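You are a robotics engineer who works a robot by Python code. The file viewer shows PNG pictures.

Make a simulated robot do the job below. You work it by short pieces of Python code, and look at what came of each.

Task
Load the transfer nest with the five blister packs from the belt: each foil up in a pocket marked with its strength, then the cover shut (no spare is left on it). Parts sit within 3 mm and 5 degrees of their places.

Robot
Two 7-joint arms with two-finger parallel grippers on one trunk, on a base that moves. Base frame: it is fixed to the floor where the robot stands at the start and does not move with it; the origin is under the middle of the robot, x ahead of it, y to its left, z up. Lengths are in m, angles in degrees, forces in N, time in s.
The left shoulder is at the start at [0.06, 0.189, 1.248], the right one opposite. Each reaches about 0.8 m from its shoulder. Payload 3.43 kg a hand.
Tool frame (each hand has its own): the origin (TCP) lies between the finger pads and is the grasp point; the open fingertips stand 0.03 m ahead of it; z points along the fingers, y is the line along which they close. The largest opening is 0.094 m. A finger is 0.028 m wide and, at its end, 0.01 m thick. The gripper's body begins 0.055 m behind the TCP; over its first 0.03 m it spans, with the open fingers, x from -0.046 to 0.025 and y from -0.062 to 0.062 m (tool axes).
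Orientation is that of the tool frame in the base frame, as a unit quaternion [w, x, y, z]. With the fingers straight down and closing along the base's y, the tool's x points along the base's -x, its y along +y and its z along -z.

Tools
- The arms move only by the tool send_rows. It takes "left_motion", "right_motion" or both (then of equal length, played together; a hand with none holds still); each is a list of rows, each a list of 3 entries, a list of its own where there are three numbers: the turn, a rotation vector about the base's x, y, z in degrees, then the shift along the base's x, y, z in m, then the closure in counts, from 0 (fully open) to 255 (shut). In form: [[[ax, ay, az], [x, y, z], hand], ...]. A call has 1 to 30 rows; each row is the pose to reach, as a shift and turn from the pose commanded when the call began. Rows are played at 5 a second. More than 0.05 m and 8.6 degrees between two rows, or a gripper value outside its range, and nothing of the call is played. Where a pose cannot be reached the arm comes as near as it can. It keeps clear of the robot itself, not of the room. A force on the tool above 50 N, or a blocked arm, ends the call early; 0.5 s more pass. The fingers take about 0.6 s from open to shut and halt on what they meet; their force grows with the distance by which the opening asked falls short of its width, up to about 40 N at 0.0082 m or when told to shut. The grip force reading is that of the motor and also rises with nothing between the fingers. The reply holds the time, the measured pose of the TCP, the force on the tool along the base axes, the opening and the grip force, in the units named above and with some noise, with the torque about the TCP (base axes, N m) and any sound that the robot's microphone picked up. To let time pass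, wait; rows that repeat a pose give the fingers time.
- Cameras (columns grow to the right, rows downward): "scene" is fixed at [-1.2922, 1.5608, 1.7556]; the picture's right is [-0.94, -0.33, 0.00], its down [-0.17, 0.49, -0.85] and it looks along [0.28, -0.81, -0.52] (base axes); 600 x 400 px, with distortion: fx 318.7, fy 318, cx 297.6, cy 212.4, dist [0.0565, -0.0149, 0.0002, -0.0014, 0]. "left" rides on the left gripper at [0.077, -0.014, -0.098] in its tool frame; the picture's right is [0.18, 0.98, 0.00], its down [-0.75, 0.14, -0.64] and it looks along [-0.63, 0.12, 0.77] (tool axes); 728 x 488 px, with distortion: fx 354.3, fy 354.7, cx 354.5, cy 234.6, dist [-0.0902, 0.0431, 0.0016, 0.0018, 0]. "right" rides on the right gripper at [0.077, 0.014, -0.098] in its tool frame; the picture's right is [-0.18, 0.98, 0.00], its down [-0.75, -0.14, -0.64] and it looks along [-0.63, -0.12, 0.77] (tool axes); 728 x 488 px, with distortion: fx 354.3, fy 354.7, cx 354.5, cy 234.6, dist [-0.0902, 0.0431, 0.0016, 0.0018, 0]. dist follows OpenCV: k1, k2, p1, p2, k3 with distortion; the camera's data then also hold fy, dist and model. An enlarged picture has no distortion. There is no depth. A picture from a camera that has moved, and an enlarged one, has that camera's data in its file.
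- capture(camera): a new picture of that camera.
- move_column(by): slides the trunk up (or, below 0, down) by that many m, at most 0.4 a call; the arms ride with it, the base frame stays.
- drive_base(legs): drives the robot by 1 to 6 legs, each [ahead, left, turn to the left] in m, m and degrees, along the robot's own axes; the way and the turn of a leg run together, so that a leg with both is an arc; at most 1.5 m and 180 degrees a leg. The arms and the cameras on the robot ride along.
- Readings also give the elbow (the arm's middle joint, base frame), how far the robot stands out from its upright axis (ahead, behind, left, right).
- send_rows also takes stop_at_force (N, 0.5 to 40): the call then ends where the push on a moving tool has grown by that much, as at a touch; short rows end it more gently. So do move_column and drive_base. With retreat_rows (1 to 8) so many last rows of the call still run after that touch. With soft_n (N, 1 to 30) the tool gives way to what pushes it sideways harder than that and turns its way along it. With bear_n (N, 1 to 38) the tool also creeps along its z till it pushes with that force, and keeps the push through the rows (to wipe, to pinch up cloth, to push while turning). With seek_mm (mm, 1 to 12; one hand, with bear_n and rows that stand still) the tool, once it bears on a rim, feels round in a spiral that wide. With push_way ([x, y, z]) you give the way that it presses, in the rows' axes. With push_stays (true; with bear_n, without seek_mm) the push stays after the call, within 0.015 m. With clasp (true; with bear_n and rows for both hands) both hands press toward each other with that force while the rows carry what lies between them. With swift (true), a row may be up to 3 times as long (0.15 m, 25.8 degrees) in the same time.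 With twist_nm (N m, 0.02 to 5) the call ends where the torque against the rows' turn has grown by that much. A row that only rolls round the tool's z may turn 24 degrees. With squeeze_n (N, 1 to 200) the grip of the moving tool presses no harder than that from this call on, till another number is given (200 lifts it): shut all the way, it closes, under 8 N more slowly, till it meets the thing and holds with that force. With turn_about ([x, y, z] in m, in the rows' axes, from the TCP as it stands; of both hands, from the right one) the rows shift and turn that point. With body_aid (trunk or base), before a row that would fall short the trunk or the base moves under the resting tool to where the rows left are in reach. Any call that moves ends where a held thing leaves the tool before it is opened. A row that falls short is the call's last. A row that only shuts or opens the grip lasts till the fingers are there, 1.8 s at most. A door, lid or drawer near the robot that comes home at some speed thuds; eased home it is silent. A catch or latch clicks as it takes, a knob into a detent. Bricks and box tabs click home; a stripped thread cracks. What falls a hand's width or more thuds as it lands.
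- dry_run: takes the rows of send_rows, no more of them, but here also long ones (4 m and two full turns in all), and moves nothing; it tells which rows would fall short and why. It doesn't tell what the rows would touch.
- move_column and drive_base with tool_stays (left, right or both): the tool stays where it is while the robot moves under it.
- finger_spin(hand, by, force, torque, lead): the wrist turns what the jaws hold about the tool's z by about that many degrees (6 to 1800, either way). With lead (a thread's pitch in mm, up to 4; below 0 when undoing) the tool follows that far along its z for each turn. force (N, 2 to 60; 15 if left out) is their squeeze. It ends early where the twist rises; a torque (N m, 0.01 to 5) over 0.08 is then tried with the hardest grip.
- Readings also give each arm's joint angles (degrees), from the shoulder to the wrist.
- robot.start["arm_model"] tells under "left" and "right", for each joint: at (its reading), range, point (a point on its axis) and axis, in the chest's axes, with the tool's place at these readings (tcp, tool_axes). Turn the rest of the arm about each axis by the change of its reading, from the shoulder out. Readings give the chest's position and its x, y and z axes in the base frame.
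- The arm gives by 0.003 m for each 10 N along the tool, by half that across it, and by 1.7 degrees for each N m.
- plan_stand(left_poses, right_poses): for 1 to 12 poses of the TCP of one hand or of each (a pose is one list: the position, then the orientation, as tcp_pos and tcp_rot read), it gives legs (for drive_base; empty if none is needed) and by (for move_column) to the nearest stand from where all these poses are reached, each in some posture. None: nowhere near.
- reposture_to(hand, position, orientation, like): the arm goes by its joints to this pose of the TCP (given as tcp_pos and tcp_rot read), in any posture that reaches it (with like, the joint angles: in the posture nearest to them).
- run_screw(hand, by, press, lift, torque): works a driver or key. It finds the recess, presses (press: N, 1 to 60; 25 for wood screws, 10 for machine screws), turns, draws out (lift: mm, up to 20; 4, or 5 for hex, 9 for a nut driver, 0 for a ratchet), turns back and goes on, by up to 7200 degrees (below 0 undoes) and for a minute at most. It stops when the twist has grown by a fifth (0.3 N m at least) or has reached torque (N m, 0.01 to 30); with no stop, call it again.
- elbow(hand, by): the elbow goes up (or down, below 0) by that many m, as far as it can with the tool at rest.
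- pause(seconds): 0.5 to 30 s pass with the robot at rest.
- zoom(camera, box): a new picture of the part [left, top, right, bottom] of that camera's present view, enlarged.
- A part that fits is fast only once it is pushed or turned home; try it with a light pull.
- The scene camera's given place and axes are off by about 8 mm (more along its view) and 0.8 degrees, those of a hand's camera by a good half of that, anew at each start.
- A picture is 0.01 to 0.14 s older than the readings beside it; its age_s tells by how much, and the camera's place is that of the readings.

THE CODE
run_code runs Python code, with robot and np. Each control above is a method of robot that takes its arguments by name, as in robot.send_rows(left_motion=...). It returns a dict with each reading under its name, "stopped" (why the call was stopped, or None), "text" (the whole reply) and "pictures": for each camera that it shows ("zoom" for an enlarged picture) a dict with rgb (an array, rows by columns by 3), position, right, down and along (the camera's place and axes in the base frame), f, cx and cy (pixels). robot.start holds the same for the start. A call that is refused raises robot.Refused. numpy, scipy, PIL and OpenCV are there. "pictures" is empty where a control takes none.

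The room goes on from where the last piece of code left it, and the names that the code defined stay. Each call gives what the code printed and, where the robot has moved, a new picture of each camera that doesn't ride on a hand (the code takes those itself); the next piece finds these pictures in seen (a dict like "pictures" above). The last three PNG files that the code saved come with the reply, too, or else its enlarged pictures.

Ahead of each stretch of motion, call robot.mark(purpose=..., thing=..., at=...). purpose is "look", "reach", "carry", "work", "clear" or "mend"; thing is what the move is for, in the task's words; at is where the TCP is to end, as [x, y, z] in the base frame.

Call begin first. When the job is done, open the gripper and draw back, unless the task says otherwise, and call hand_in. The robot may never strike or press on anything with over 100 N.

Request:
begin()

```text
The code runs in /workdir/runs/start0.
clock: 0.0
left_tcp_pos: [0.371, 0.2341, 1.1431]
left_tcp_rot: [0.0, 0.001, 1.0, 0.0]
left_ft_force: [0.1, 0.2, 0.2]
left_wrist_torque: [-0.03, 0.0, -0.02]
left_width: 0.0939
left_finger_force: 0.0
left_joint angles: [8.0, 6.3, 18.0, 116.2, 0.0, 39.5, -8.0]
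left_elbow: [0.1755, 0.2052, 1.5346]
right_tcp_pos: [0.2819, -0.0492, 1.2171]
right_tcp_rot: [0.0, 0.0, 1.0, 0.0]
right_ft_force: [-0.1, 0.8, -0.5]
right_wrist_torque: [-0.02, -0.01, -0.04]
right_width: 0.0938
right_finger_force: 0.1
right_joint angles: [-32.1, -4.9, 7.2, 126.0, 0.0, 51.6, 32.1]
right_elbow: [0.0807, -0.1758, 1.5622]
trunk travel left (down, up): [-0.82, 0.17]
robot x, y, heading: [0.0004, 0.0021, -0.1]
stands out: [0.418, 0.23, 0.295, 0.279]
chest position: [0.0012, -0.0002, 1.2481]
chest axes: [[1.0, 0.0, -0.0007], [0.0, 1.0, -0.0004], [0.0007, 0.0004, 1.0]]
at 0 s; pictures: scene
```

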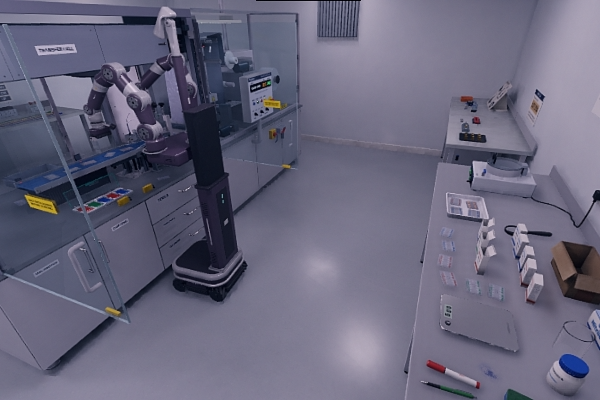

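```python
from PIL import Image
print(robot.start.keys())
def save(p,name):
    Image.fromarray(p['rgb']).save(name)
r=robot.zoom(camera='scene',box=[0,110,180,230]); print(r['text']); save(r['pictures']['zoom'],'z.png')
for c in ['left','right']:
    r=robot.capture(camera=c); p=r['pictures'][c]; save(p,c+'.png'); print({k:v for k,v in p.items() if k!='rgb'})
print(robot.start['arm_model'])
```

```text
dict_keys(['stopped', 'text', 'clock', 'left_tcp_pos', 'left_tcp_rot', 'left_ft_force', 'left_wrist_torque', 'left_width', 'left_finger_force', 'left_joint angles', 'left_elbow', 'right_tcp_pos', 'right_tcp_rot', 'right_ft_force', 'right_wrist_torque', 'right_width', 'right_finger_force', 'right_joint angles', 'right_elbow', 'trunk travel left (down, up)', 'robot x, y, heading', 'stands out', 'chest position', 'chest axes', 'pictures', 'arm_model'])
3.33 times; it has an f, cx and cy of its own
{'position': array([0.2944, 0.2186, 1.2409]), 'right': array([-0.1839,  0.9829, -0.0014]), 'down': array([0.7531, 0.1418, 0.6423]), 'along': array([ 0.6316,  0.117 , -0.7665]), 'f': 354.3, 'cx': 354.5, 'cy': 234.6, 'fy': 354.7, 'dist': array([-0.0902,  0.0431,  0.0016,  0.0018,  0.    ]), 'model': 'radial', 'age_s': 0.042}
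{'position': array([ 0.205 , -0.0349,  1.3143]), 'right': array([1.835e-01, 9.830e-01, 3.000e-04]), 'down': array([ 0.7541, -0.1409,  0.6414]), 'along': array([ 0.6306, -0.1175, -0.7672]), 'f': 354.3, 'cx': 354.5, 'cy': 234.6, 'fy': 354.7, 'dist': array([-0.0902,  0.0431,  0.0016,  0.0018,  0.    ]), 'model': 'radial', 'age_s': 0.036}
{'left': {'at': [8.02, 6.34, 17.98, 116.2, -0.01, 39.49, -8.02], 'range': [[-129.0, 129.0], [-18.0, 155.0], [-26.0, 95.0], [2.0, 147.0], [-164.0, 164.0], [-115.0, 55.0], [-172.0, 172.0]], 'point': [[0.0591, 0.1884, -0.0995], [0.0591, 0.1883, 0.0005], [0.0763, 0.1907, 0.1583], [0.1722, 0.2042, 0.2888], [0.2533, 0.2156, 0.2441], [0.3692, 0.232, 0.1023], [0.3692, 0.2321, 0.0323]], 'axis': [[-0.0007, -0.0004, 1.0], [-0.1395, 0.9902, 0.0003], [-0.1395, 0.9902, 0.0003], [-0.1395, 0.9902, 0.0003], [-0.6303, -0.089, 0.7712], [-0.1395, 0.9902, 0.0003], [-0.0008, -0.0005, 1.0]], 'slides': [False, False, False, False, False, False, False], 'tcp': [0.3694, 0.2321, -0.1027], 'tool_axes': [[-1.0, 0.0, -0.0008], [0.0, 1.0, 0.0005], [0.0008, 0.0005, -1.0]]}, 'right': {'at': [-32.13, -4.85, 7.19, 126.02, 0.0, 51.63, 32.13], 'range': [[-129.0, 129.0], [-18.0, 155.0], [-26.0, 95.0], [2.0, 147.0], [-164.0, 164.0], [-115.0, 55.0], [-172.0, 172.0]], 'point': [[0.0591, -0.1893, -0.0996], [0.0591, -0.1893, 0.0004], [0.0476, -0.1965, 0.1586], [0.0823, -0.1747, 0.3158], [0.158, -0.1272, 0.2894], [0.2802, -0.0504, 0.1753], [0.2803, -0.0504, 0.1053]], 'axis': [[0.0007, 0.0004, -1.0], [-0.5319, 0.8468, -0.0001], [-0.5319, 0.8468, -0.0001], [-0.5319, 0.8468, -0.0001], [0.6645, 0.4173, -0.62], [-0.5319, 0.8468, -0.0001], [0.0008, 0.0004, -1.0]], 'slides': [False, False, False, False, False, False, False], 'tcp': [0.2804, -0.0503, -0.0297], 'tool_axes': [[-1.0, 0.0, -0.0008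], [0.0, 1.0, 0.0004], [0.0008, 0.0004, -1.0]]}}
at 0 s; pictures: z.png, left.png, right.png
```

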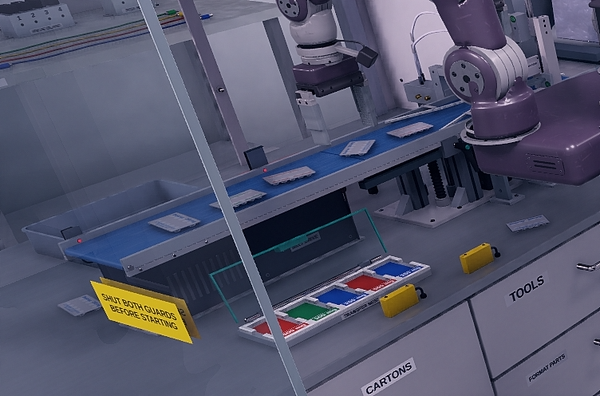

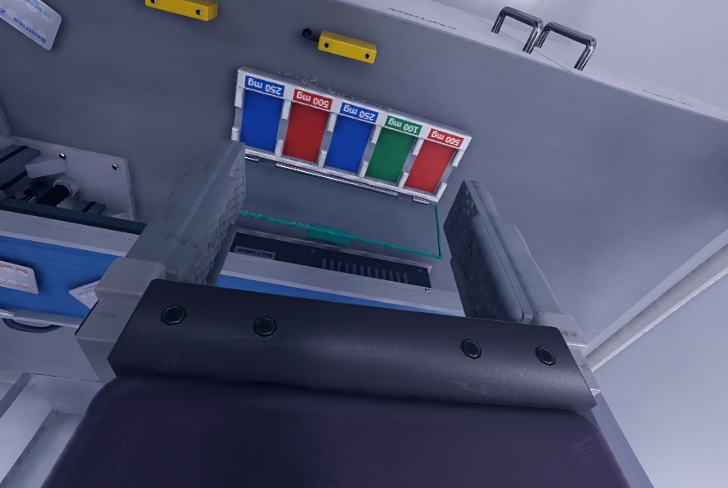

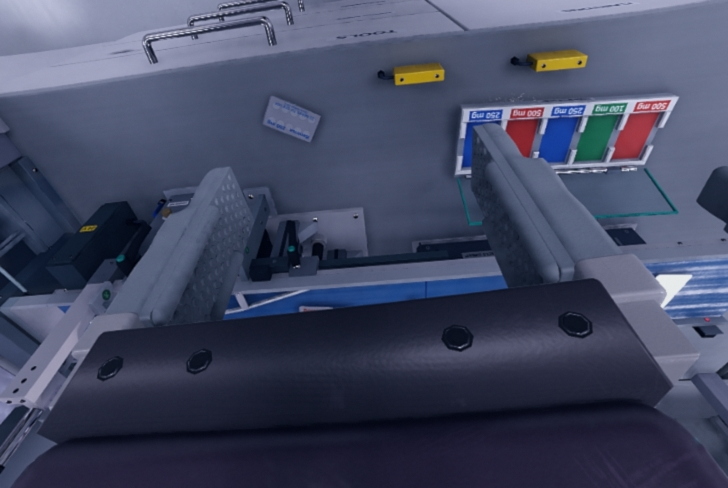

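```python
S0=robot.start['pictures']['scene']
print({k:v for k,v in S0.items() if k!='rgb'})
L0=robot.capture(camera='left')['pictures']['left']; R0=robot.capture(camera='right')['pictures']['right']
def zoom(cam,box,name):
    r=robot.zoom(camera=cam,box=box); p=r['pictures']['zoom']; save(p,name); return p
Z1=zoom('scene',[10,140,100,200],'z1.png')
Z2=zoom('scene',[65,125,155,185],'z2.png')
Z3=zoom('scene',[55,165,145,225],'z3.png')
print({k:v for k,v in Z1.items() if k!='rgb'},Z1['rgb'].shape)
```

```text
{'position': array([-1.2922,  1.5608,  1.7556]), 'right': array([-0.9438, -0.3305,  0.    ]), 'down': array([-0.1715,  0.4897, -0.8549]), 'along': array([ 0.2825, -0.8068, -0.5188]), 'f': 318.7, 'cx': 297.6, 'cy': 212.4, 'fy': 318.0, 'dist': array([ 0.0565, -0.0149,  0.0002, -0.0014,  0.    ]), 'model': 'radial', 'age_s': 0.016}
{'position': array([-1.2922,  1.5608,  1.7556]), 'right': array([-0.9438, -0.3305,  0.    ]), 'down': array([-0.1715,  0.4897, -0.8549]), 'along': array([ 0.2825, -0.8068, -0.5188]), 'f': 2139.1, 'cx': 1878.1, 'cy': 476.2, 'age_s': 0.016} (396, 600, 3)
at 0 s; pictures: z1.png, z2.png, z3.png
```

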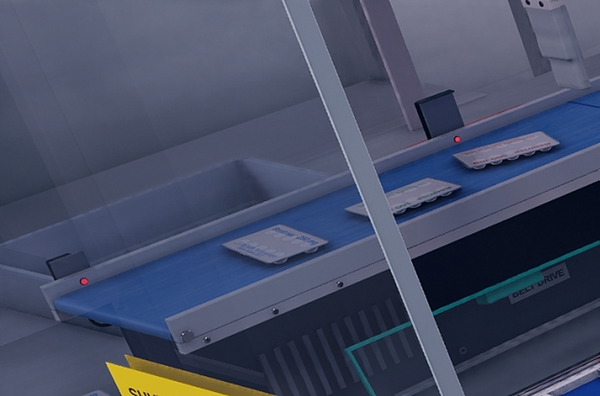

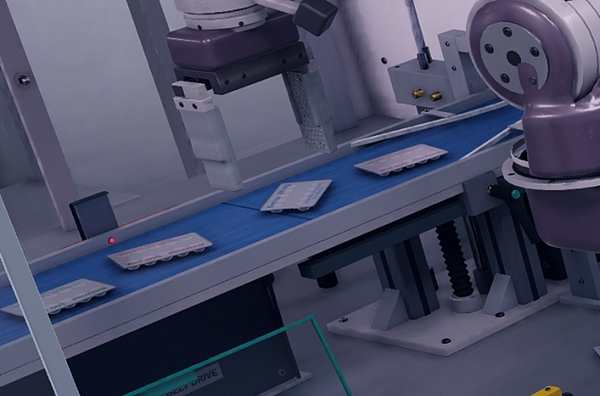

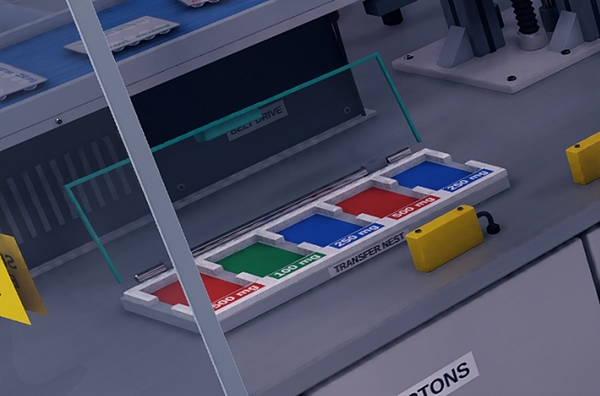

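```python
ZL1=zoom('left',[215,50,485,270],'z1.png')
ZR1=zoom('right',[445,80,695,240],'z2.png')
ZL2=zoom('left',[0,230,150,330],'z3.png')
for z in (ZL1,ZR1): print({k:v for k,v in z.items() if k!='rgb'},z['rgb'].shape)
```

```text
{'position': array([0.2944, 0.2186, 1.2409]), 'right': array([-0.1839,  0.9829, -0.0014]), 'down': array([0.7531, 0.1418, 0.6423]), 'along': array([ 0.6316,  0.117 , -0.7665]), 'f': 756.3, 'cx': 375.1, 'cy': 408.7, 'age_s': 0.042} (485, 728, 3)
{'position': array([ 0.205 , -0.0349,  1.3143]), 'right': array([1.835e-01, 9.830e-01, 3.000e-04]), 'down': array([ 0.7541, -0.1409,  0.6414]), 'along': array([ 0.6306, -0.1175, -0.7672]), 'f': 974.5, 'cx': -250.2, 'cy': 458.2, 'age_s': 0.036} (485, 728, 3)
at 0 s; pictures: z1.png, z2.png, z3.png
```

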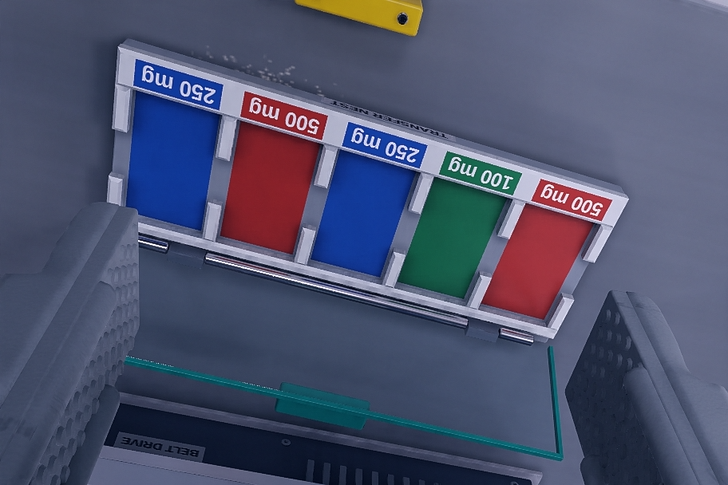

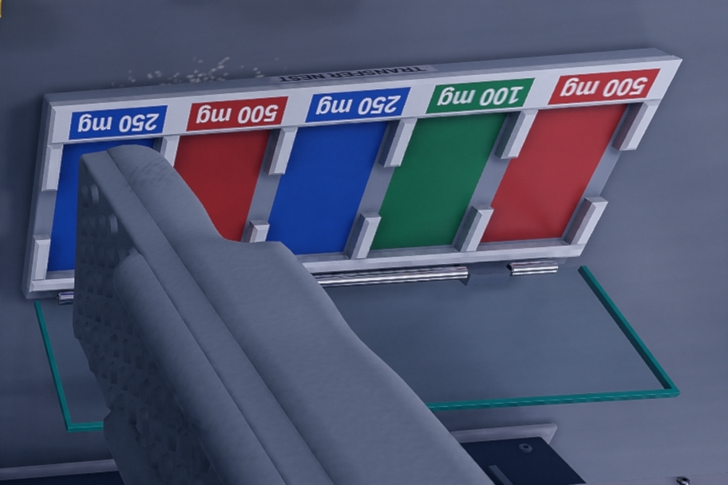

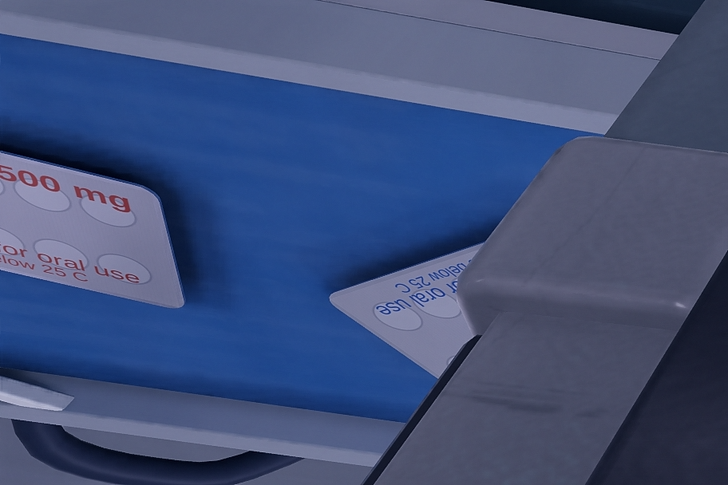

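```python
import cv2
from scipy.spatial.transform import Rotation as Rot
np.set_printoptions(precision=4,suppress=True,linewidth=150)
def ray(p,u,v):
    if 'dist' in p and p.get('dist') is not None:
        K=np.array([[p['f'],0,p['cx']],[0,p.get('fy',p['f']),p['cy']],[0,0,1]])
        x,y=cv2.undistortPointsIter(np.array([[[u,v]]],float),K,np.array(p['dist'],float),None,None,(3,50,1e-9))[0,0]
    else:
        x=(u-p['cx'])/p['f'];y=(v-p['cy'])/p['f']
    d=np.array(p['along'])+x*np.array(p['right'])+y*np.array(p['down'])
    return np.array(p['position'],float),d/np.linalg.norm(d)
def tri(*obs):
    A=np.zeros((3,3));b=np.zeros(3);rs=[ray(*o) for o in obs]
    for o,d in rs:
        M=np.eye(3)-np.outer(d,d);A+=M;b+=M@o
    X=np.linalg.solve(A,b)
    return X,np.array([np.linalg.norm(np.cross(X-o,d)) for o,d in rs])
def onz(p,u,v,z):
    o,d=ray(p,u,v);return o+d*(z-o[2])/d[2]
def proj(p,X):
    X=np.atleast_2d(X)-np.array(p['position'])
    c=X@np.array([p['right'],p['down'],p['along']]).T
    x=c[:,0]/c[:,2];y=c[:,1]/c[:,2]
    if p.get('dist') is not None:
        k1,k2,p1,p2,k3=p['dist'];r2=x*x+y*y;s=1+k1*r2+k2*r2*r2+k3*r2**3
        x,y=x*s+2*p1*x*y+p2*(r2+2*x*x),y*s+p1*(r2+2*y*y)+2*p2*x*y
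    return np.stack([p['f']*x+p['cx'],p.get('fy',p['f'])*y+p['cy']],1)
print('near -y',tri((ZL1,118,44),(ZR1,50,101)),tri((ZL1,118,44),(ZR1,50,101),(Z3,507,169)))
print('near +y',tri((ZL1,629,197),(ZR1,683,59)))
print('far +y',tri((ZL1,554,337),(ZR1,580,253)),tri((ZL1,554,337),(ZR1,580,253),(Z3,122,294)))
print('cover +y top',tri((ZL1,561,458),(ZR1,678,394)),tri((ZL1,561,458),(ZR1,678,394),(Z3,66,187)))
print('cover +y bot',tri((ZL1,551,347),(ZR1,583,268)),tri((ZL1,551,347),(ZR1,583,268),(Z3,121,282)))
print('cover -y top',tri((ZR1,67,430),(Z3,378,54)))
print('pack corner',tri((ZL2,184,308),(Z2,354,167)),tri((ZL2,158,190),(Z2,383,177)),tri((ZL2,328,296),(Z2,332,180)))
```

```text
near -y (array([0.4351, 0.0941, 0.7664]), array([0.0052, 0.0052])) (array([0.4341, 0.0872, 0.7438]), array([0.0127, 0.0129, 0.0209]))
near +y (array([0.4609, 0.412 , 0.7923]), array([0.0035, 0.0035]))
far +y (array([0.5732, 0.4017, 0.7897]), array([0.0024, 0.0024])) (array([0.581, 0.411, 0.757]), array([0.0131, 0.0143, 0.0255]))
cover +y top (array([0.5964, 0.3936, 0.8958]), array([0.0004, 0.0004])) (array([0.6056, 0.4034, 0.8663]), array([0.0129, 0.0157, 0.0275]))
cover +y bot (array([0.5764, 0.3984, 0.7998]), array([0.0017, 0.0017])) (array([0.5834, 0.4068, 0.7681]), array([0.0131, 0.0151, 0.0266]))
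cover -y top (array([0.5719, 0.0745, 0.8549]), array([0.02, 0.02]))
pack corner (array([ 0.8296, -0.2485,  0.8589]), array([0.0152, 0.0152])) (array([ 0.7716, -0.2365,  0.8559]), array([0.0131, 0.0131])) (array([ 0.7805, -0.1707,  0.8789]), array([0.0165, 0.0165]))
at 0 s; pictures: none, as the robot has not moved
```

```python
Z4=zoom('scene',[130,190,280,310],'z1.png')
Z5=zoom('scene',[60,40,240,200],'z2.png')
Z6=zoom('scene',[110,145,200,205],'z3.png')
```

```text
at 0 s; pictures: z1.png, z2.png, z3.png
```

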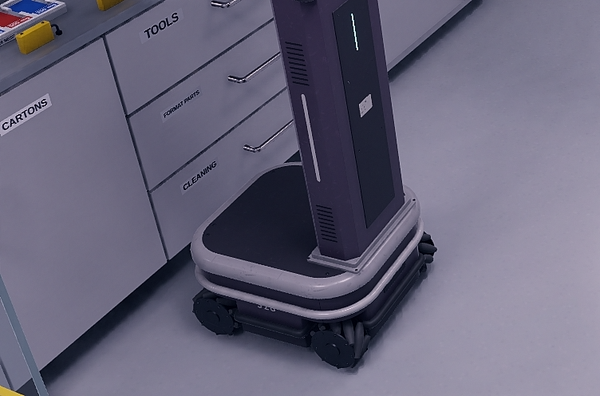

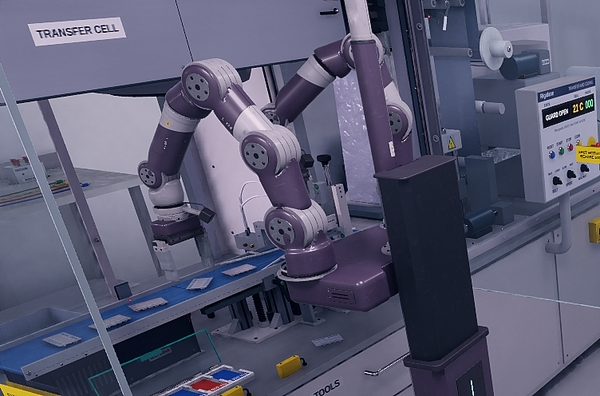

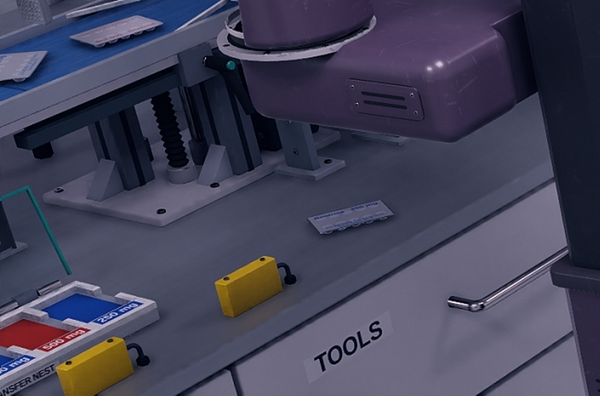

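```python
ZR2=zoom('right',[210,190,430,330],'z1.png')
ZR3=zoom('right',[600,230,728,350],'z2.png')
ZL3=zoom('left',[0,120,180,250],'z3.png')
```

```text
at 0 s; pictures: z1.png, z2.png, z3.png
```

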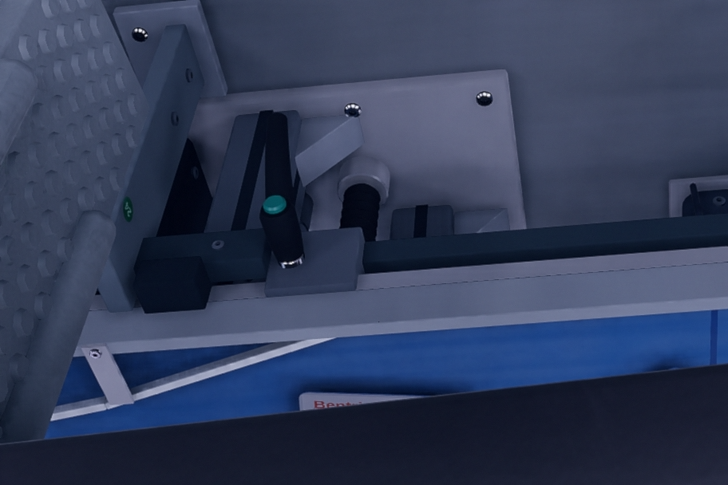

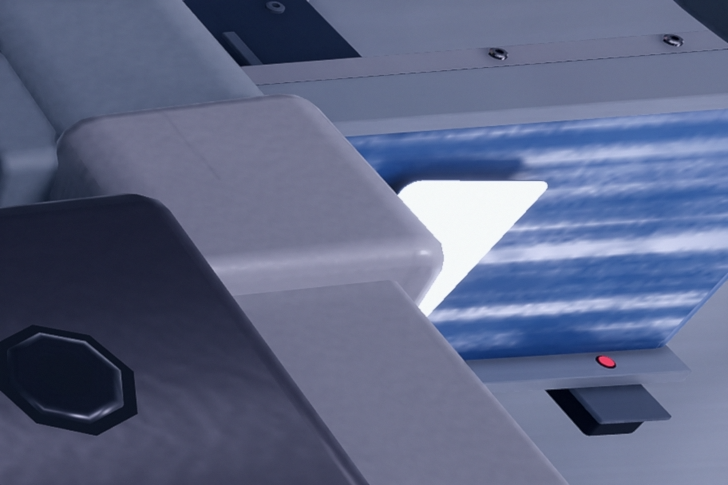

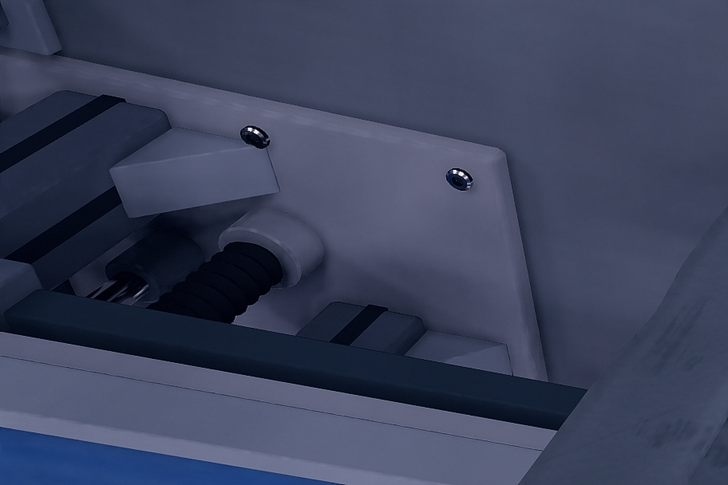

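```python
from scipy.optimize import least_squares
def adj(p,x):
    # x: 3 transl (camera axes), 3 rotvec (camera axes)
    R=np.array([p['right'],p['down'],p['along']]).T
    U,_,Vt=np.linalg.svd(R);R=U@Vt
    q=dict(p);q['position']=np.array(p['position'])+R@x[:3]
    R2=R@Rot.from_rotvec(x[3:6]).as_matrix();q['right'],q['down'],q['along']=R2.T
    return q
obs={
 'n1':[('l',ZL1,118,44),('r',ZR1,50,101),('s',Z3,507,169)],
 'n2':[('l',ZL1,629,197),('r',ZR1,683,59)],
 'n3':[('l',ZL1,554,337),('r',ZR1,580,253),('s',Z3,122,294)],
 'c1':[('l',ZL1,561,458),('r',ZR1,678,394),('s',Z3,66,187)],
 'c2':[('l',ZL1,551,347),('r',ZR1,583,268),('s',Z3,121,282)],
 'c3':[('r',ZR1,67,430),('s',Z3,378,54)],
 'p5a':[('l',ZL2,184,308),('s',Z2,354,167)],
 'p5b':[('l',ZL2,158,190),('s',Z2,383,177)],
 'p4a':[('l',ZL2,328,296),('s',Z2,332,180)],
 'p5c':[('r',ZR2,300,393),('s',Z2,448,152)],
 'sc1':[('l',ZL3,459,179),('r',ZR2,484,98),('s',Z6,161,211)],
 'sc2':[('l',ZL3,255,136),('r',ZR2,352,110),('s',Z6,215,185)],
 'knob':[('r',ZR2,274,205),('s',Z6,231,66)],
 'led':[('r',ZR3,606,361),('s',Z1,84,281)],
 'sa':[('r',ZR3,673,40),('s',Z1,207,339)],
 'sb':[('r',ZR3,498,53),('s',Z1,276,311)],
 'p1a':[('r',ZR3,549,181),('s',Z1,268,263)],
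}
names=list(obs)
X0=np.array([tri(*[(o[1],o[2],o[3]) for o in obs[n]])[0] for n in names])
known=[(Z2,230,190,np.array([0.371,0.2341+0.052,1.1131])),(Z2,322,152,np.array([0.371,0.2341-0.050,1.1131]))]
def res(x):
    c={'l':x[0:6],'r':x[6:12],'s':x[12:18]};X=x[18:].reshape(-1,3);r=[]
    for i,n in enumerate(names):
        for k,p,u,v in obs[n]: r+=list((proj(adj(p,c[k]),X[i])[0]-[u,v])/1.5)
    for p,u,v,P in known: r+=list((proj(adj(p,c['s']),P)[0]-[u,v])/4)
    for k,(a,b) in {'l':(.003,.3),'r':(.003,.3),'s':(.007,.6)}.items():
        r+=list(c[k][:3]/a)+list(c[k][3:]/np.radians(b))
    return np.array(r)
s=least_squares(res,np.r_[np.zeros(18),X0.ravel()],x_scale=0.01)
C0={'l':s.x[0:6],'r':s.x[6:12],'s':s.x[12:18]}
for k in C0: print(k,C0[k][:3]*1000,np.degrees(C0[k][3:]))
print('cost',s.cost)
for n,X in zip(names,s.x[18:].reshape(-1,3)): print(n,X)
zb=s.x[18:].reshape(-1,3)[6:10,2].mean()
for n,p,u,v in [('p1',Z1,275,244),('p2',Z1,404,196),('p3',Z1,506,150),('p4',Z2,297,196),('p5',Z2,401,160)]:
    print(n,onz(adj(p,C0['s']),u,v,zb))
Ra=adj(R0,C0['r']);La=adj(L0,C0['l'])
print('table edge',onz(Ra,0,96,.78),onz(Ra,470,31,.78),onz(La,728,120,.78),onz(La,400,19,.78))
def onx(p,u,v,x):
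    o,d=ray(p,u,v);return o+d*(x-o[0])/d[0]
for x in (0.35,0.4,0.5): print('canopy',onx(adj(Z5,C0['s']),20,101,x),onx(adj(Z5,C0['s']),290,59,x))
print('base front',onz(adj(Z4,C0['s']),193,245,.27),'cabinet bottom',onx(adj(Z4,C0['s']),167,262,.37))
print('handle',tri((Ra,143,38),(adj(Z4,C0['s']),262,-15)),tri((Ra,267,20),(adj(Z6,C0['s']),477,305)))
```

```text
l [ 1.4945  0.8264 -7.403 ] [-0.0358 -0.0034  0.1776]
r [0.2534 4.1631 4.6312] [-0.1017  0.0165 -0.0931]
s [-4.4768  0.2293 -1.9437] [ 0.4588 -0.6187  0.365 ]
cost 117.33562867392837
n1 [0.4358 0.093  0.7694]
n2 [0.4691 0.4215 0.7787]
n3 [0.5875 0.4133 0.7718]
c1 [0.614  0.4069 0.8791]
c2 [0.5901 0.4091 0.7829]
c3 [0.5836 0.079  0.8752]
p5a [ 0.7254 -0.1457  0.9419]
p5b [ 0.6766 -0.1361  0.9386]
p4a [ 0.7073 -0.0984  0.9453]
p5c [ 0.6489 -0.209   0.9461]
sc1 [ 0.6226 -0.1099  0.7589]
sc2 [ 0.6172 -0.1903  0.7582]
knob [ 0.5546 -0.1988  0.9099]
led [0.8071 0.4781 0.9526]
sa [0.6683 0.4788 0.9036]
sb [0.6657 0.4161 0.9015]
p1a [0.6779 0.4023 0.9541]
p1 [0.7281 0.3591 0.943 ]
p2 [0.7136 0.2372 0.943 ]
p3 [0.7196 0.1159 0.943 ]
p4 [ 0.7107 -0.0517  0.943 ]
p5 [ 0.6892 -0.1783  0.943 ]
table edge [ 0.2775 -0.6036  0.78  ] [0.325  0.1017 0.78  ] [0.3744 0.7649 0.78  ] [0.3439 0.283  0.78  ]
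canopy [0.35   0.4835 1.5307] [ 0.35   -0.2151  1.5282]
canopy [0.4    0.4505 1.5238] [ 0.4    -0.2694  1.5212]
canopy [0.5    0.3846 1.51  ] [ 0.5    -0.378   1.5073]
base front [0.1644 0.1898 0.27  ] cabinet bottom [0.37   0.0858 0.0787]
handle (array([ 0.2796, -0.3894,  0.6356]), array([0.0379, 0.0379])) (array([ 0.2755, -0.1941,  0.6538]), array([0.0015, 0.0015]))
at 0 s; pictures: none, as the robot has not moved
```

```python
Z4a=adj(Z4,C0['s'])
print('wheel',onz(Z4a,213,315,.075),onz(Z4a,332,348,.075),onz(Z4a,216,335,0),onz(Z4a,335,367,0))
def quat(yaw):
    R=Rot.from_euler('z',yaw,degrees=True)*Rot.from_quat([0,1,0,0]);q=R.as_quat();return [float(q[3]),float(q[0]),float(q[1]),float(q[2])]
for P in ([0.728,0.359,0.97],[0.714,0.237,0.97],[0.72,0.116,0.97]):
    print(robot.plan_stand(left_poses=[P+quat(90)])['text'])
print(robot.plan_stand(left_poses=[[0.728,0.359,0.97]+quat(0),[0.714,0.237,0.97]+quat(90),[0.72,0.116,0.97]+quat(90),[0.52,0.38,0.80]+quat(0)],right_poses=[[0.71,-0.05,0.97]+quat(0),[0.69,-0.178,0.97]+quat(90),[0.5,0.185,0.8]+quat(0)])['text'])
Z7=zoom('scene',[150,225,240,305],'z1.png')
ZR4=zoom('right',[100,0,480,110],'z2.png')
Z8=zoom('scene',[0,0,200,133],'z3.png')
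```

```text
wheel [0.1528 0.1977 0.075 ] [-0.1585  0.1979  0.075 ] [0.1689 0.1892 0.    ] [-0.1457  0.1849  0.    ]
legs: [[0.075, 0.375, 0.0], [0.0, 0.0, -90.0]]
by: 0.0
legs: [[0.075, 0.15, 0.0], [0.0, 0.0, -90.0]]
by: 0.0
legs: [[0.075, 0.075, 0.0], [0.0, 0.0, -90.0]]
by: 0.0
legs: None
by: None
at 0 s; pictures: scene, z1.png, z2.png, z3.png
```

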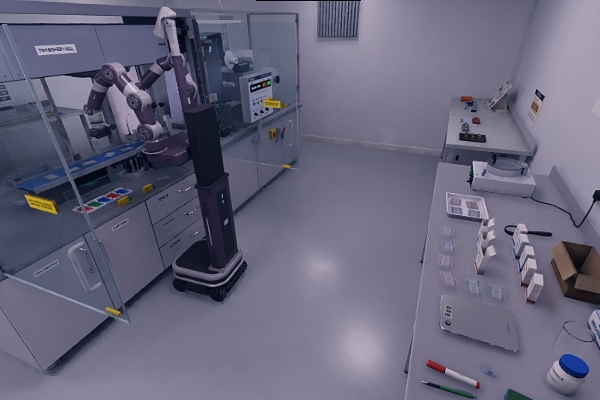

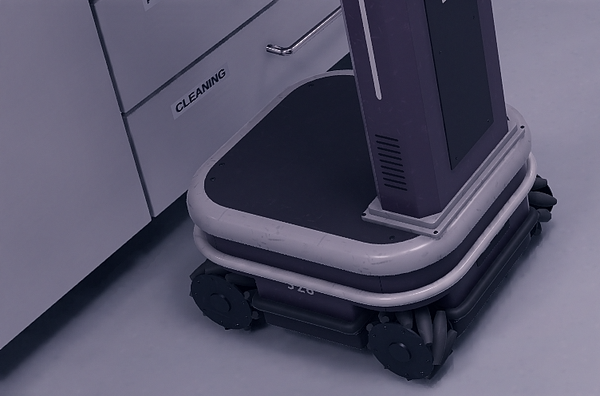

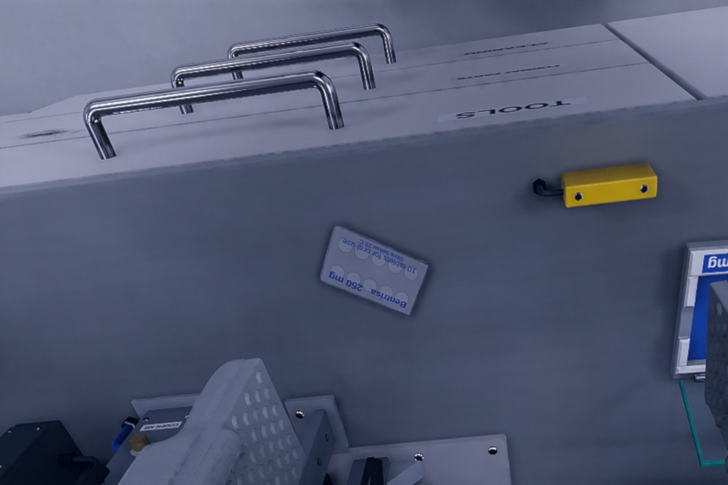

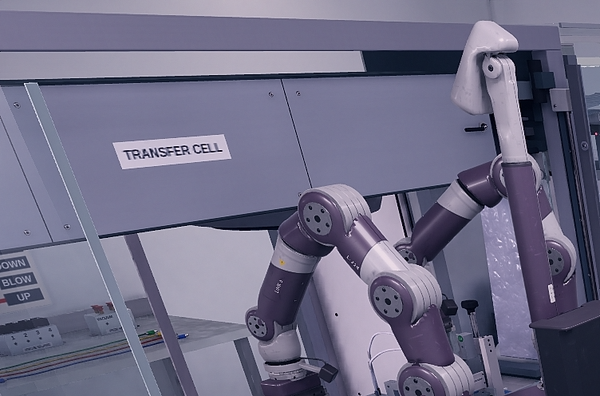

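```python
Sa=adj(S0,C0['s'])
print('left guard bottom',onz(Sa,129,323,.77),onz(Sa,0,271,.77))
print('right guard bottom',onz(Sa,297,169,.77),onz(Sa,226,157,.77))
print('table edge',onz(Ra,0,96,.757),onz(Ra,470,31,.757),onz(La,728,120,.757),onz(La,400,19,.757))
Z9=zoom('scene',[130,0,310,180],'z1.png')
Z10=zoom('scene',[40,50,160,150],'z2.png')
ZR5=zoom('right',[0,150,260,420],'z3.png')
```

```text
left guard bottom [-0.3921  0.9861  0.77  ] [0.3854 0.9313 0.77  ]
right guard bottom [-0.4939 -0.6166  0.77  ] [ 0.169  -0.6691  0.77  ]
table edge [ 0.2804 -0.6281  0.757 ] [0.33   0.1077 0.757 ] [0.3785 0.7918 0.757 ] [0.3466 0.2862 0.757 ]
at 0 s; pictures: z1.png, z2.png, z3.png
```

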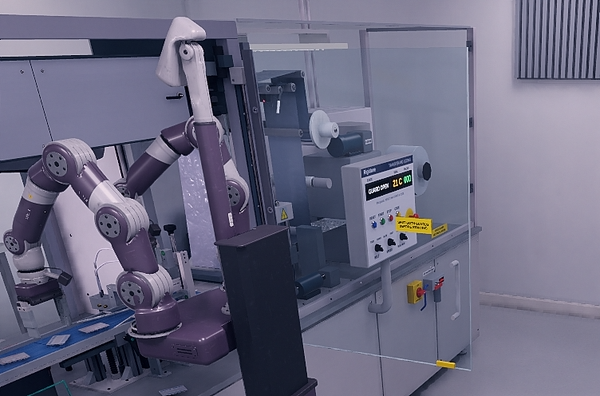

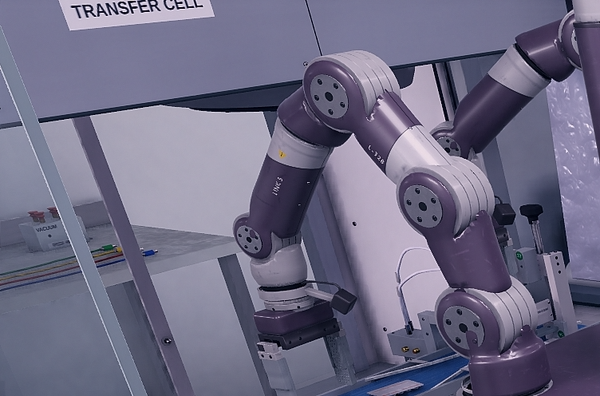

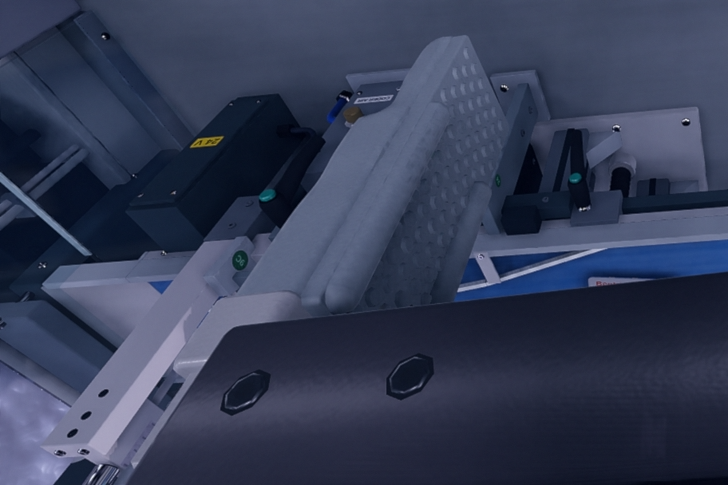

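```python
MA=-4.0
Rm=Rot.from_euler('z',MA,degrees=True).as_matrix()
def m2b(P): return Rm@np.array(P,float)
def b2m(P): return Rm.T@np.array(P,float)
def show(r):
    global last
    last=r
    print('stopped',r['stopped'],'t',r['clock'])
    for k in ['right_tcp_pos','right_tcp_rot','right_ft_force','right_width','right_finger_force','right_joint angles','right_elbow','robot x, y, heading','chest position']:
        print('  ',k,r.get(k))
def leg(cur,tgt):
    # body twist from cur (x,y,deg) to tgt
    th=np.radians(tgt[2]-cur[2]);a=np.radians(cur[2])
    d=np.array([[np.cos(a),np.sin(a)],[-np.sin(a),np.cos(a)]])@(np.array(tgt[:2])-np.array(cur[:2]))
    V=np.array([[np.sin(th),-(1-np.cos(th))],[1-np.cos(th),np.sin(th)]])/th if abs(th)>1e-6 else np.eye(2)
    v=np.linalg.solve(V,d);return [float(v[0]),float(v[1]),float(np.degrees(th))]
robot.mark(purpose='reach',thing='blister pack on the belt',at=[0.728,0.359,0.97])
r=robot.move_column(by=-0.07);show(r)
VA=zoom('right',[440,80,728,272],'z1.png')
t=m2b([-0.04,0.045,0]);l=leg(r['robot x, y, heading'],[t[0],t[1],51]);print(l)
r=robot.drive_base(legs=[l]);show(r);print(r['text'])
RB=robot.capture(camera='right')['pictures']['right'];save(RB,'right.png')
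```

```text
stopped None t 1.4
   right_tcp_pos [0.2819, -0.0501, 1.1469]
   right_tcp_rot [-0.001, 0.0, 1.0, 0.0]
   right_ft_force [-0.5, 0.3, 0.1]
   right_width 0.0938
   right_finger_force 0.0
   right_joint angles [-32.0, -5.0, 7.5, 125.7, 0.0, 51.8, 32.0]
   right_elbow [0.0827, -0.1728, 1.4949]
   robot x, y, heading [0.0004, 0.0021, -0.1]
   chest position [-0.0004, 0.0008, 1.1771]
[-0.014444110254997256, 0.059065770087162885, 51.1]
stopped None t 4.3
   right_tcp_pos [0.1758, 0.235, 1.1462]
   right_tcp_rot [-0.001, -0.436, 0.9, 0.0]
   right_ft_force [-0.2, -1.1, -0.1]
   right_width 0.0938
   right_finger_force 0.1
   right_joint angles [-32.1, -5.0, 7.5, 125.8, 0.0, 51.8, 32.1]
   right_elbow [0.1511, 0.0015, 1.4948]
   robot x, y, heading [-0.0383, 0.0466, 51.6]
   chest position [-0.0383, 0.0468, 1.1773]
clock: 4.3
left_tcp_pos: [0.0105, 0.4797, 1.0744]
left_tcp_rot: [-0.001, -0.436, 0.9, -0.001]
left_ft_force: [-0.1, 0.2, -0.1]
left_wrist_torque: [0.01, 0.03, 0.01]
left_width: 0.0939
left_finger_force: 0.1
left_joint angles: [8.0, 6.5, 17.6, 116.4, 0.0, 39.5, -8.0]
left_elbow: [-0.0916, 0.3089, 1.4615]
right_tcp_pos: [0.1758, 0.235, 1.1462]
right_tcp_rot: [-0.001, -0.436, 0.9, 0.0]
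right_ft_force: [-0.2, -1.1, -0.1]
right_wrist_torque: [0.03, 0.0, 0.02]
right_width: 0.0938
right_finger_force: 0.1
right_joint angles: [-32.1, -5.0, 7.5, 125.8, 0.0, 51.8, 32.1]
right_elbow: [0.1511, 0.0015, 1.4948]
trunk travel left (down, up): [-0.75, 0.24]
robot x, y, heading: [-0.0383, 0.0466, 51.6]
stands out: [0.418, 0.262, 0.295, 0.279]
chest position: [-0.0383, 0.0468, 1.1773]
chest axes: [[0.6207, 0.784, -0.0009], [-0.784, 0.6207, -0.0001], [0.0004, 0.0007, 1.0]]
at 4 s; pictures: scene, z1.png, right.png
```

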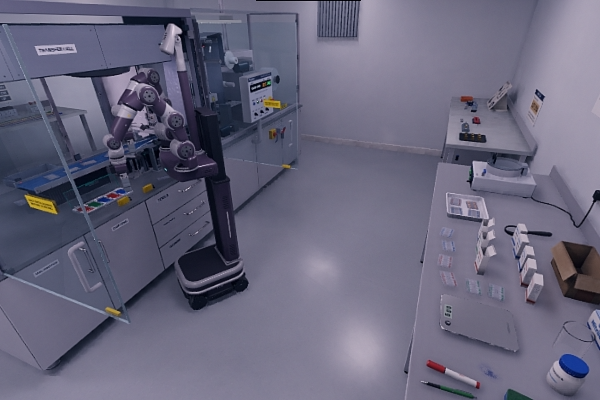

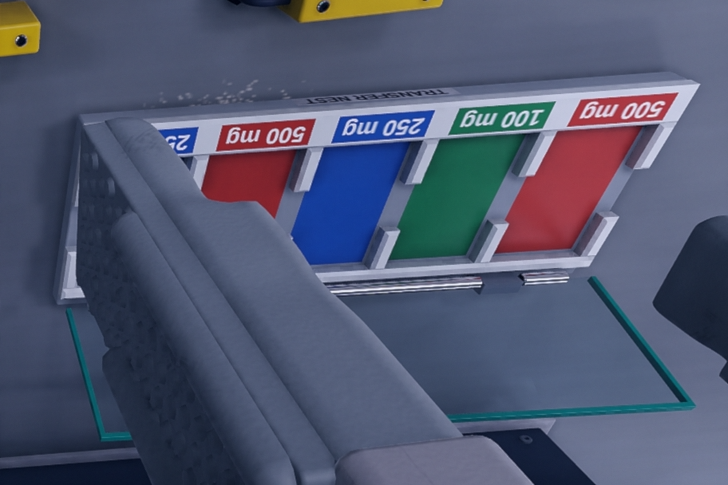

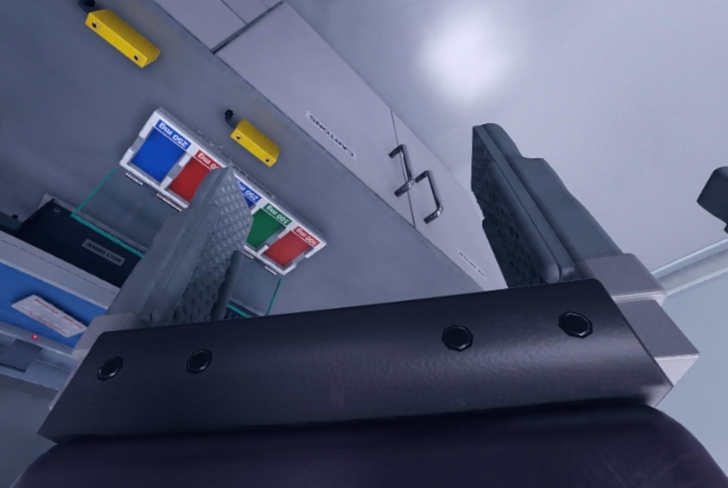

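```python
VB=zoom('right',[60,95,360,295],'z1.png')
VB2=zoom('right',[0,270,120,350],'z2.png')
VB3=zoom('right',[70,0,340,180],'z3.png')
cur=last['robot x, y, heading'];t=m2b([0.075,0.08,0]);l=leg(cur,[t[0],t[1],86]);print(l)
for s_ in np.linspace(0,1,6):
    th=np.radians(l[2])*s_+1e-9;a=np.radians(cur[2])
    V=np.array([[np.sin(th),-(1-np.cos(th))],[1-np.cos(th),np.sin(th)]])/th
    p=np.array(cur[:2])+np.array([[np.cos(a),-np.sin(a)],[np.sin(a),np.cos(a)]])@V@(np.array(l[:2])*s_)
    pm=b2m([p[0],p[1],0]);h=a+th+np.radians(4)
    print(pm[:2],np.degrees(h),'clear',0.323-pm[0]-0.23*abs(np.cos(h))-0.21*np.sin(h))
print('cab bottom seam',tri((RB,283,1),(ZR4,604,24)),'top seam',tri((RB,213,51),(ZR4,700,100)))
```

```text
[0.07005172768270652, -0.10207518185916116, 34.4]
[-0.0415  0.0438] 55.60000005729578 clear 0.06124110944638281
[-0.0168  0.0453] 62.48000005729579 clear 0.047246482479289365
[0.0076 0.0498] 69.36000005729578 clear 0.03782334342619473
[0.0312 0.0571] 76.24000005729579 clear 0.03310740024393896
[0.0538 0.0672] 83.1200000572958 clear 0.033166569898422454
[0.075 0.08 ] 90.00000005729578 clear 0.037999999793954575
cab bottom seam (array([0.3199, 0.1095, 0.1726]), array([0.002, 0.002])) top seam (array([0.3254, 0.1089, 0.731 ]), array([0.0022, 0.0022]))
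at 4 s; pictures: z1.png, z2.png, z3.png
```

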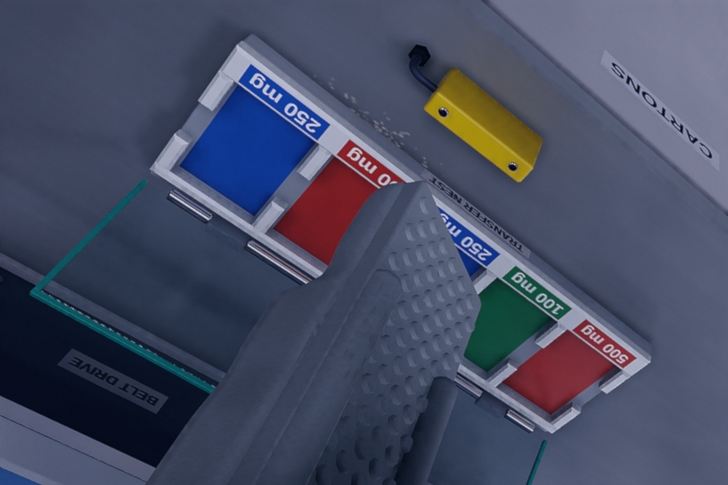

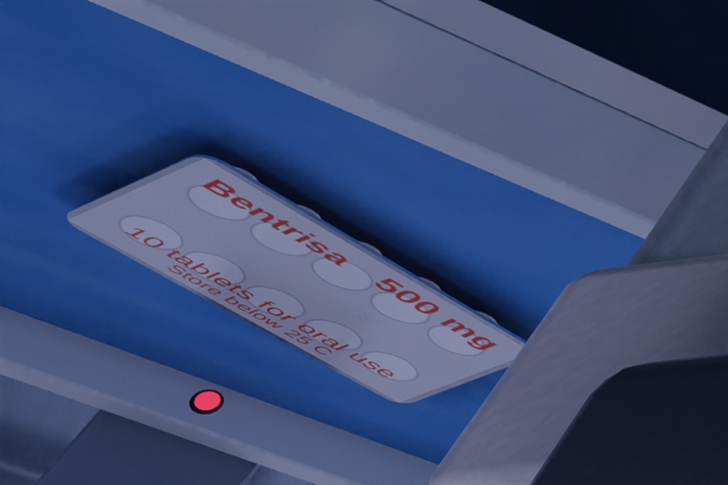

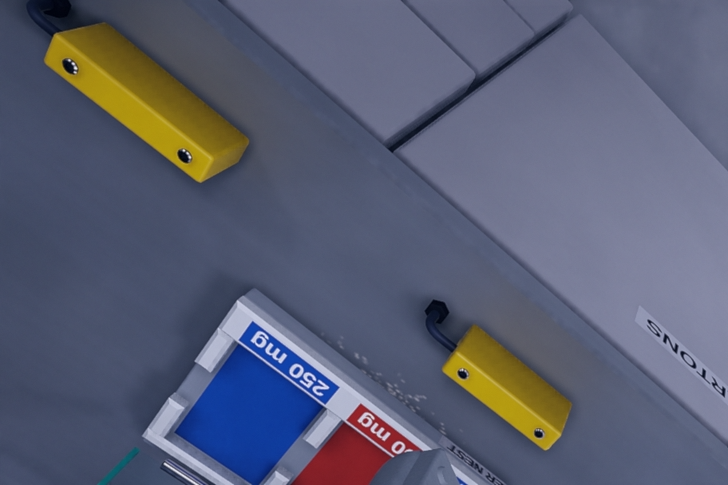

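```python
t=m2b([0.068,0.08,0]);l=leg(cur,[t[0],t[1],86])
r=robot.drive_base(legs=[l]);show(r)
RC=robot.capture(camera='right')['pictures']['right'];save(RC,'right.png')
LC=robot.capture(camera='left')['pictures']['left'];save(LC,'left.png')
print(b2m(r['right_tcp_pos']),b2m(r['right_elbow']),b2m(r['chest position']))
```

```text
stopped None t 6.5
   right_tcp_pos [0.1432, 0.3508, 1.1463]
   right_tcp_rot [0.001, -0.679, 0.734, -0.002]
   right_ft_force [-0.9, -0.3, 0.0]
   right_width 0.0938
   right_finger_force 0.1
   right_joint angles [-32.1, -5.0, 7.5, 125.8, 0.0, 51.8, 32.1]
   right_elbow [0.2524, 0.1442, 1.4926]
   robot x, y, heading [0.0746, 0.0762, 86.0]
   chest position [0.0739, 0.073, 1.1768]
[0.1184 0.3599 1.1463] [0.2417 0.1615 1.4926] [0.0686 0.078  1.1768]
at 7 s; pictures: scene, right.png, left.png
```

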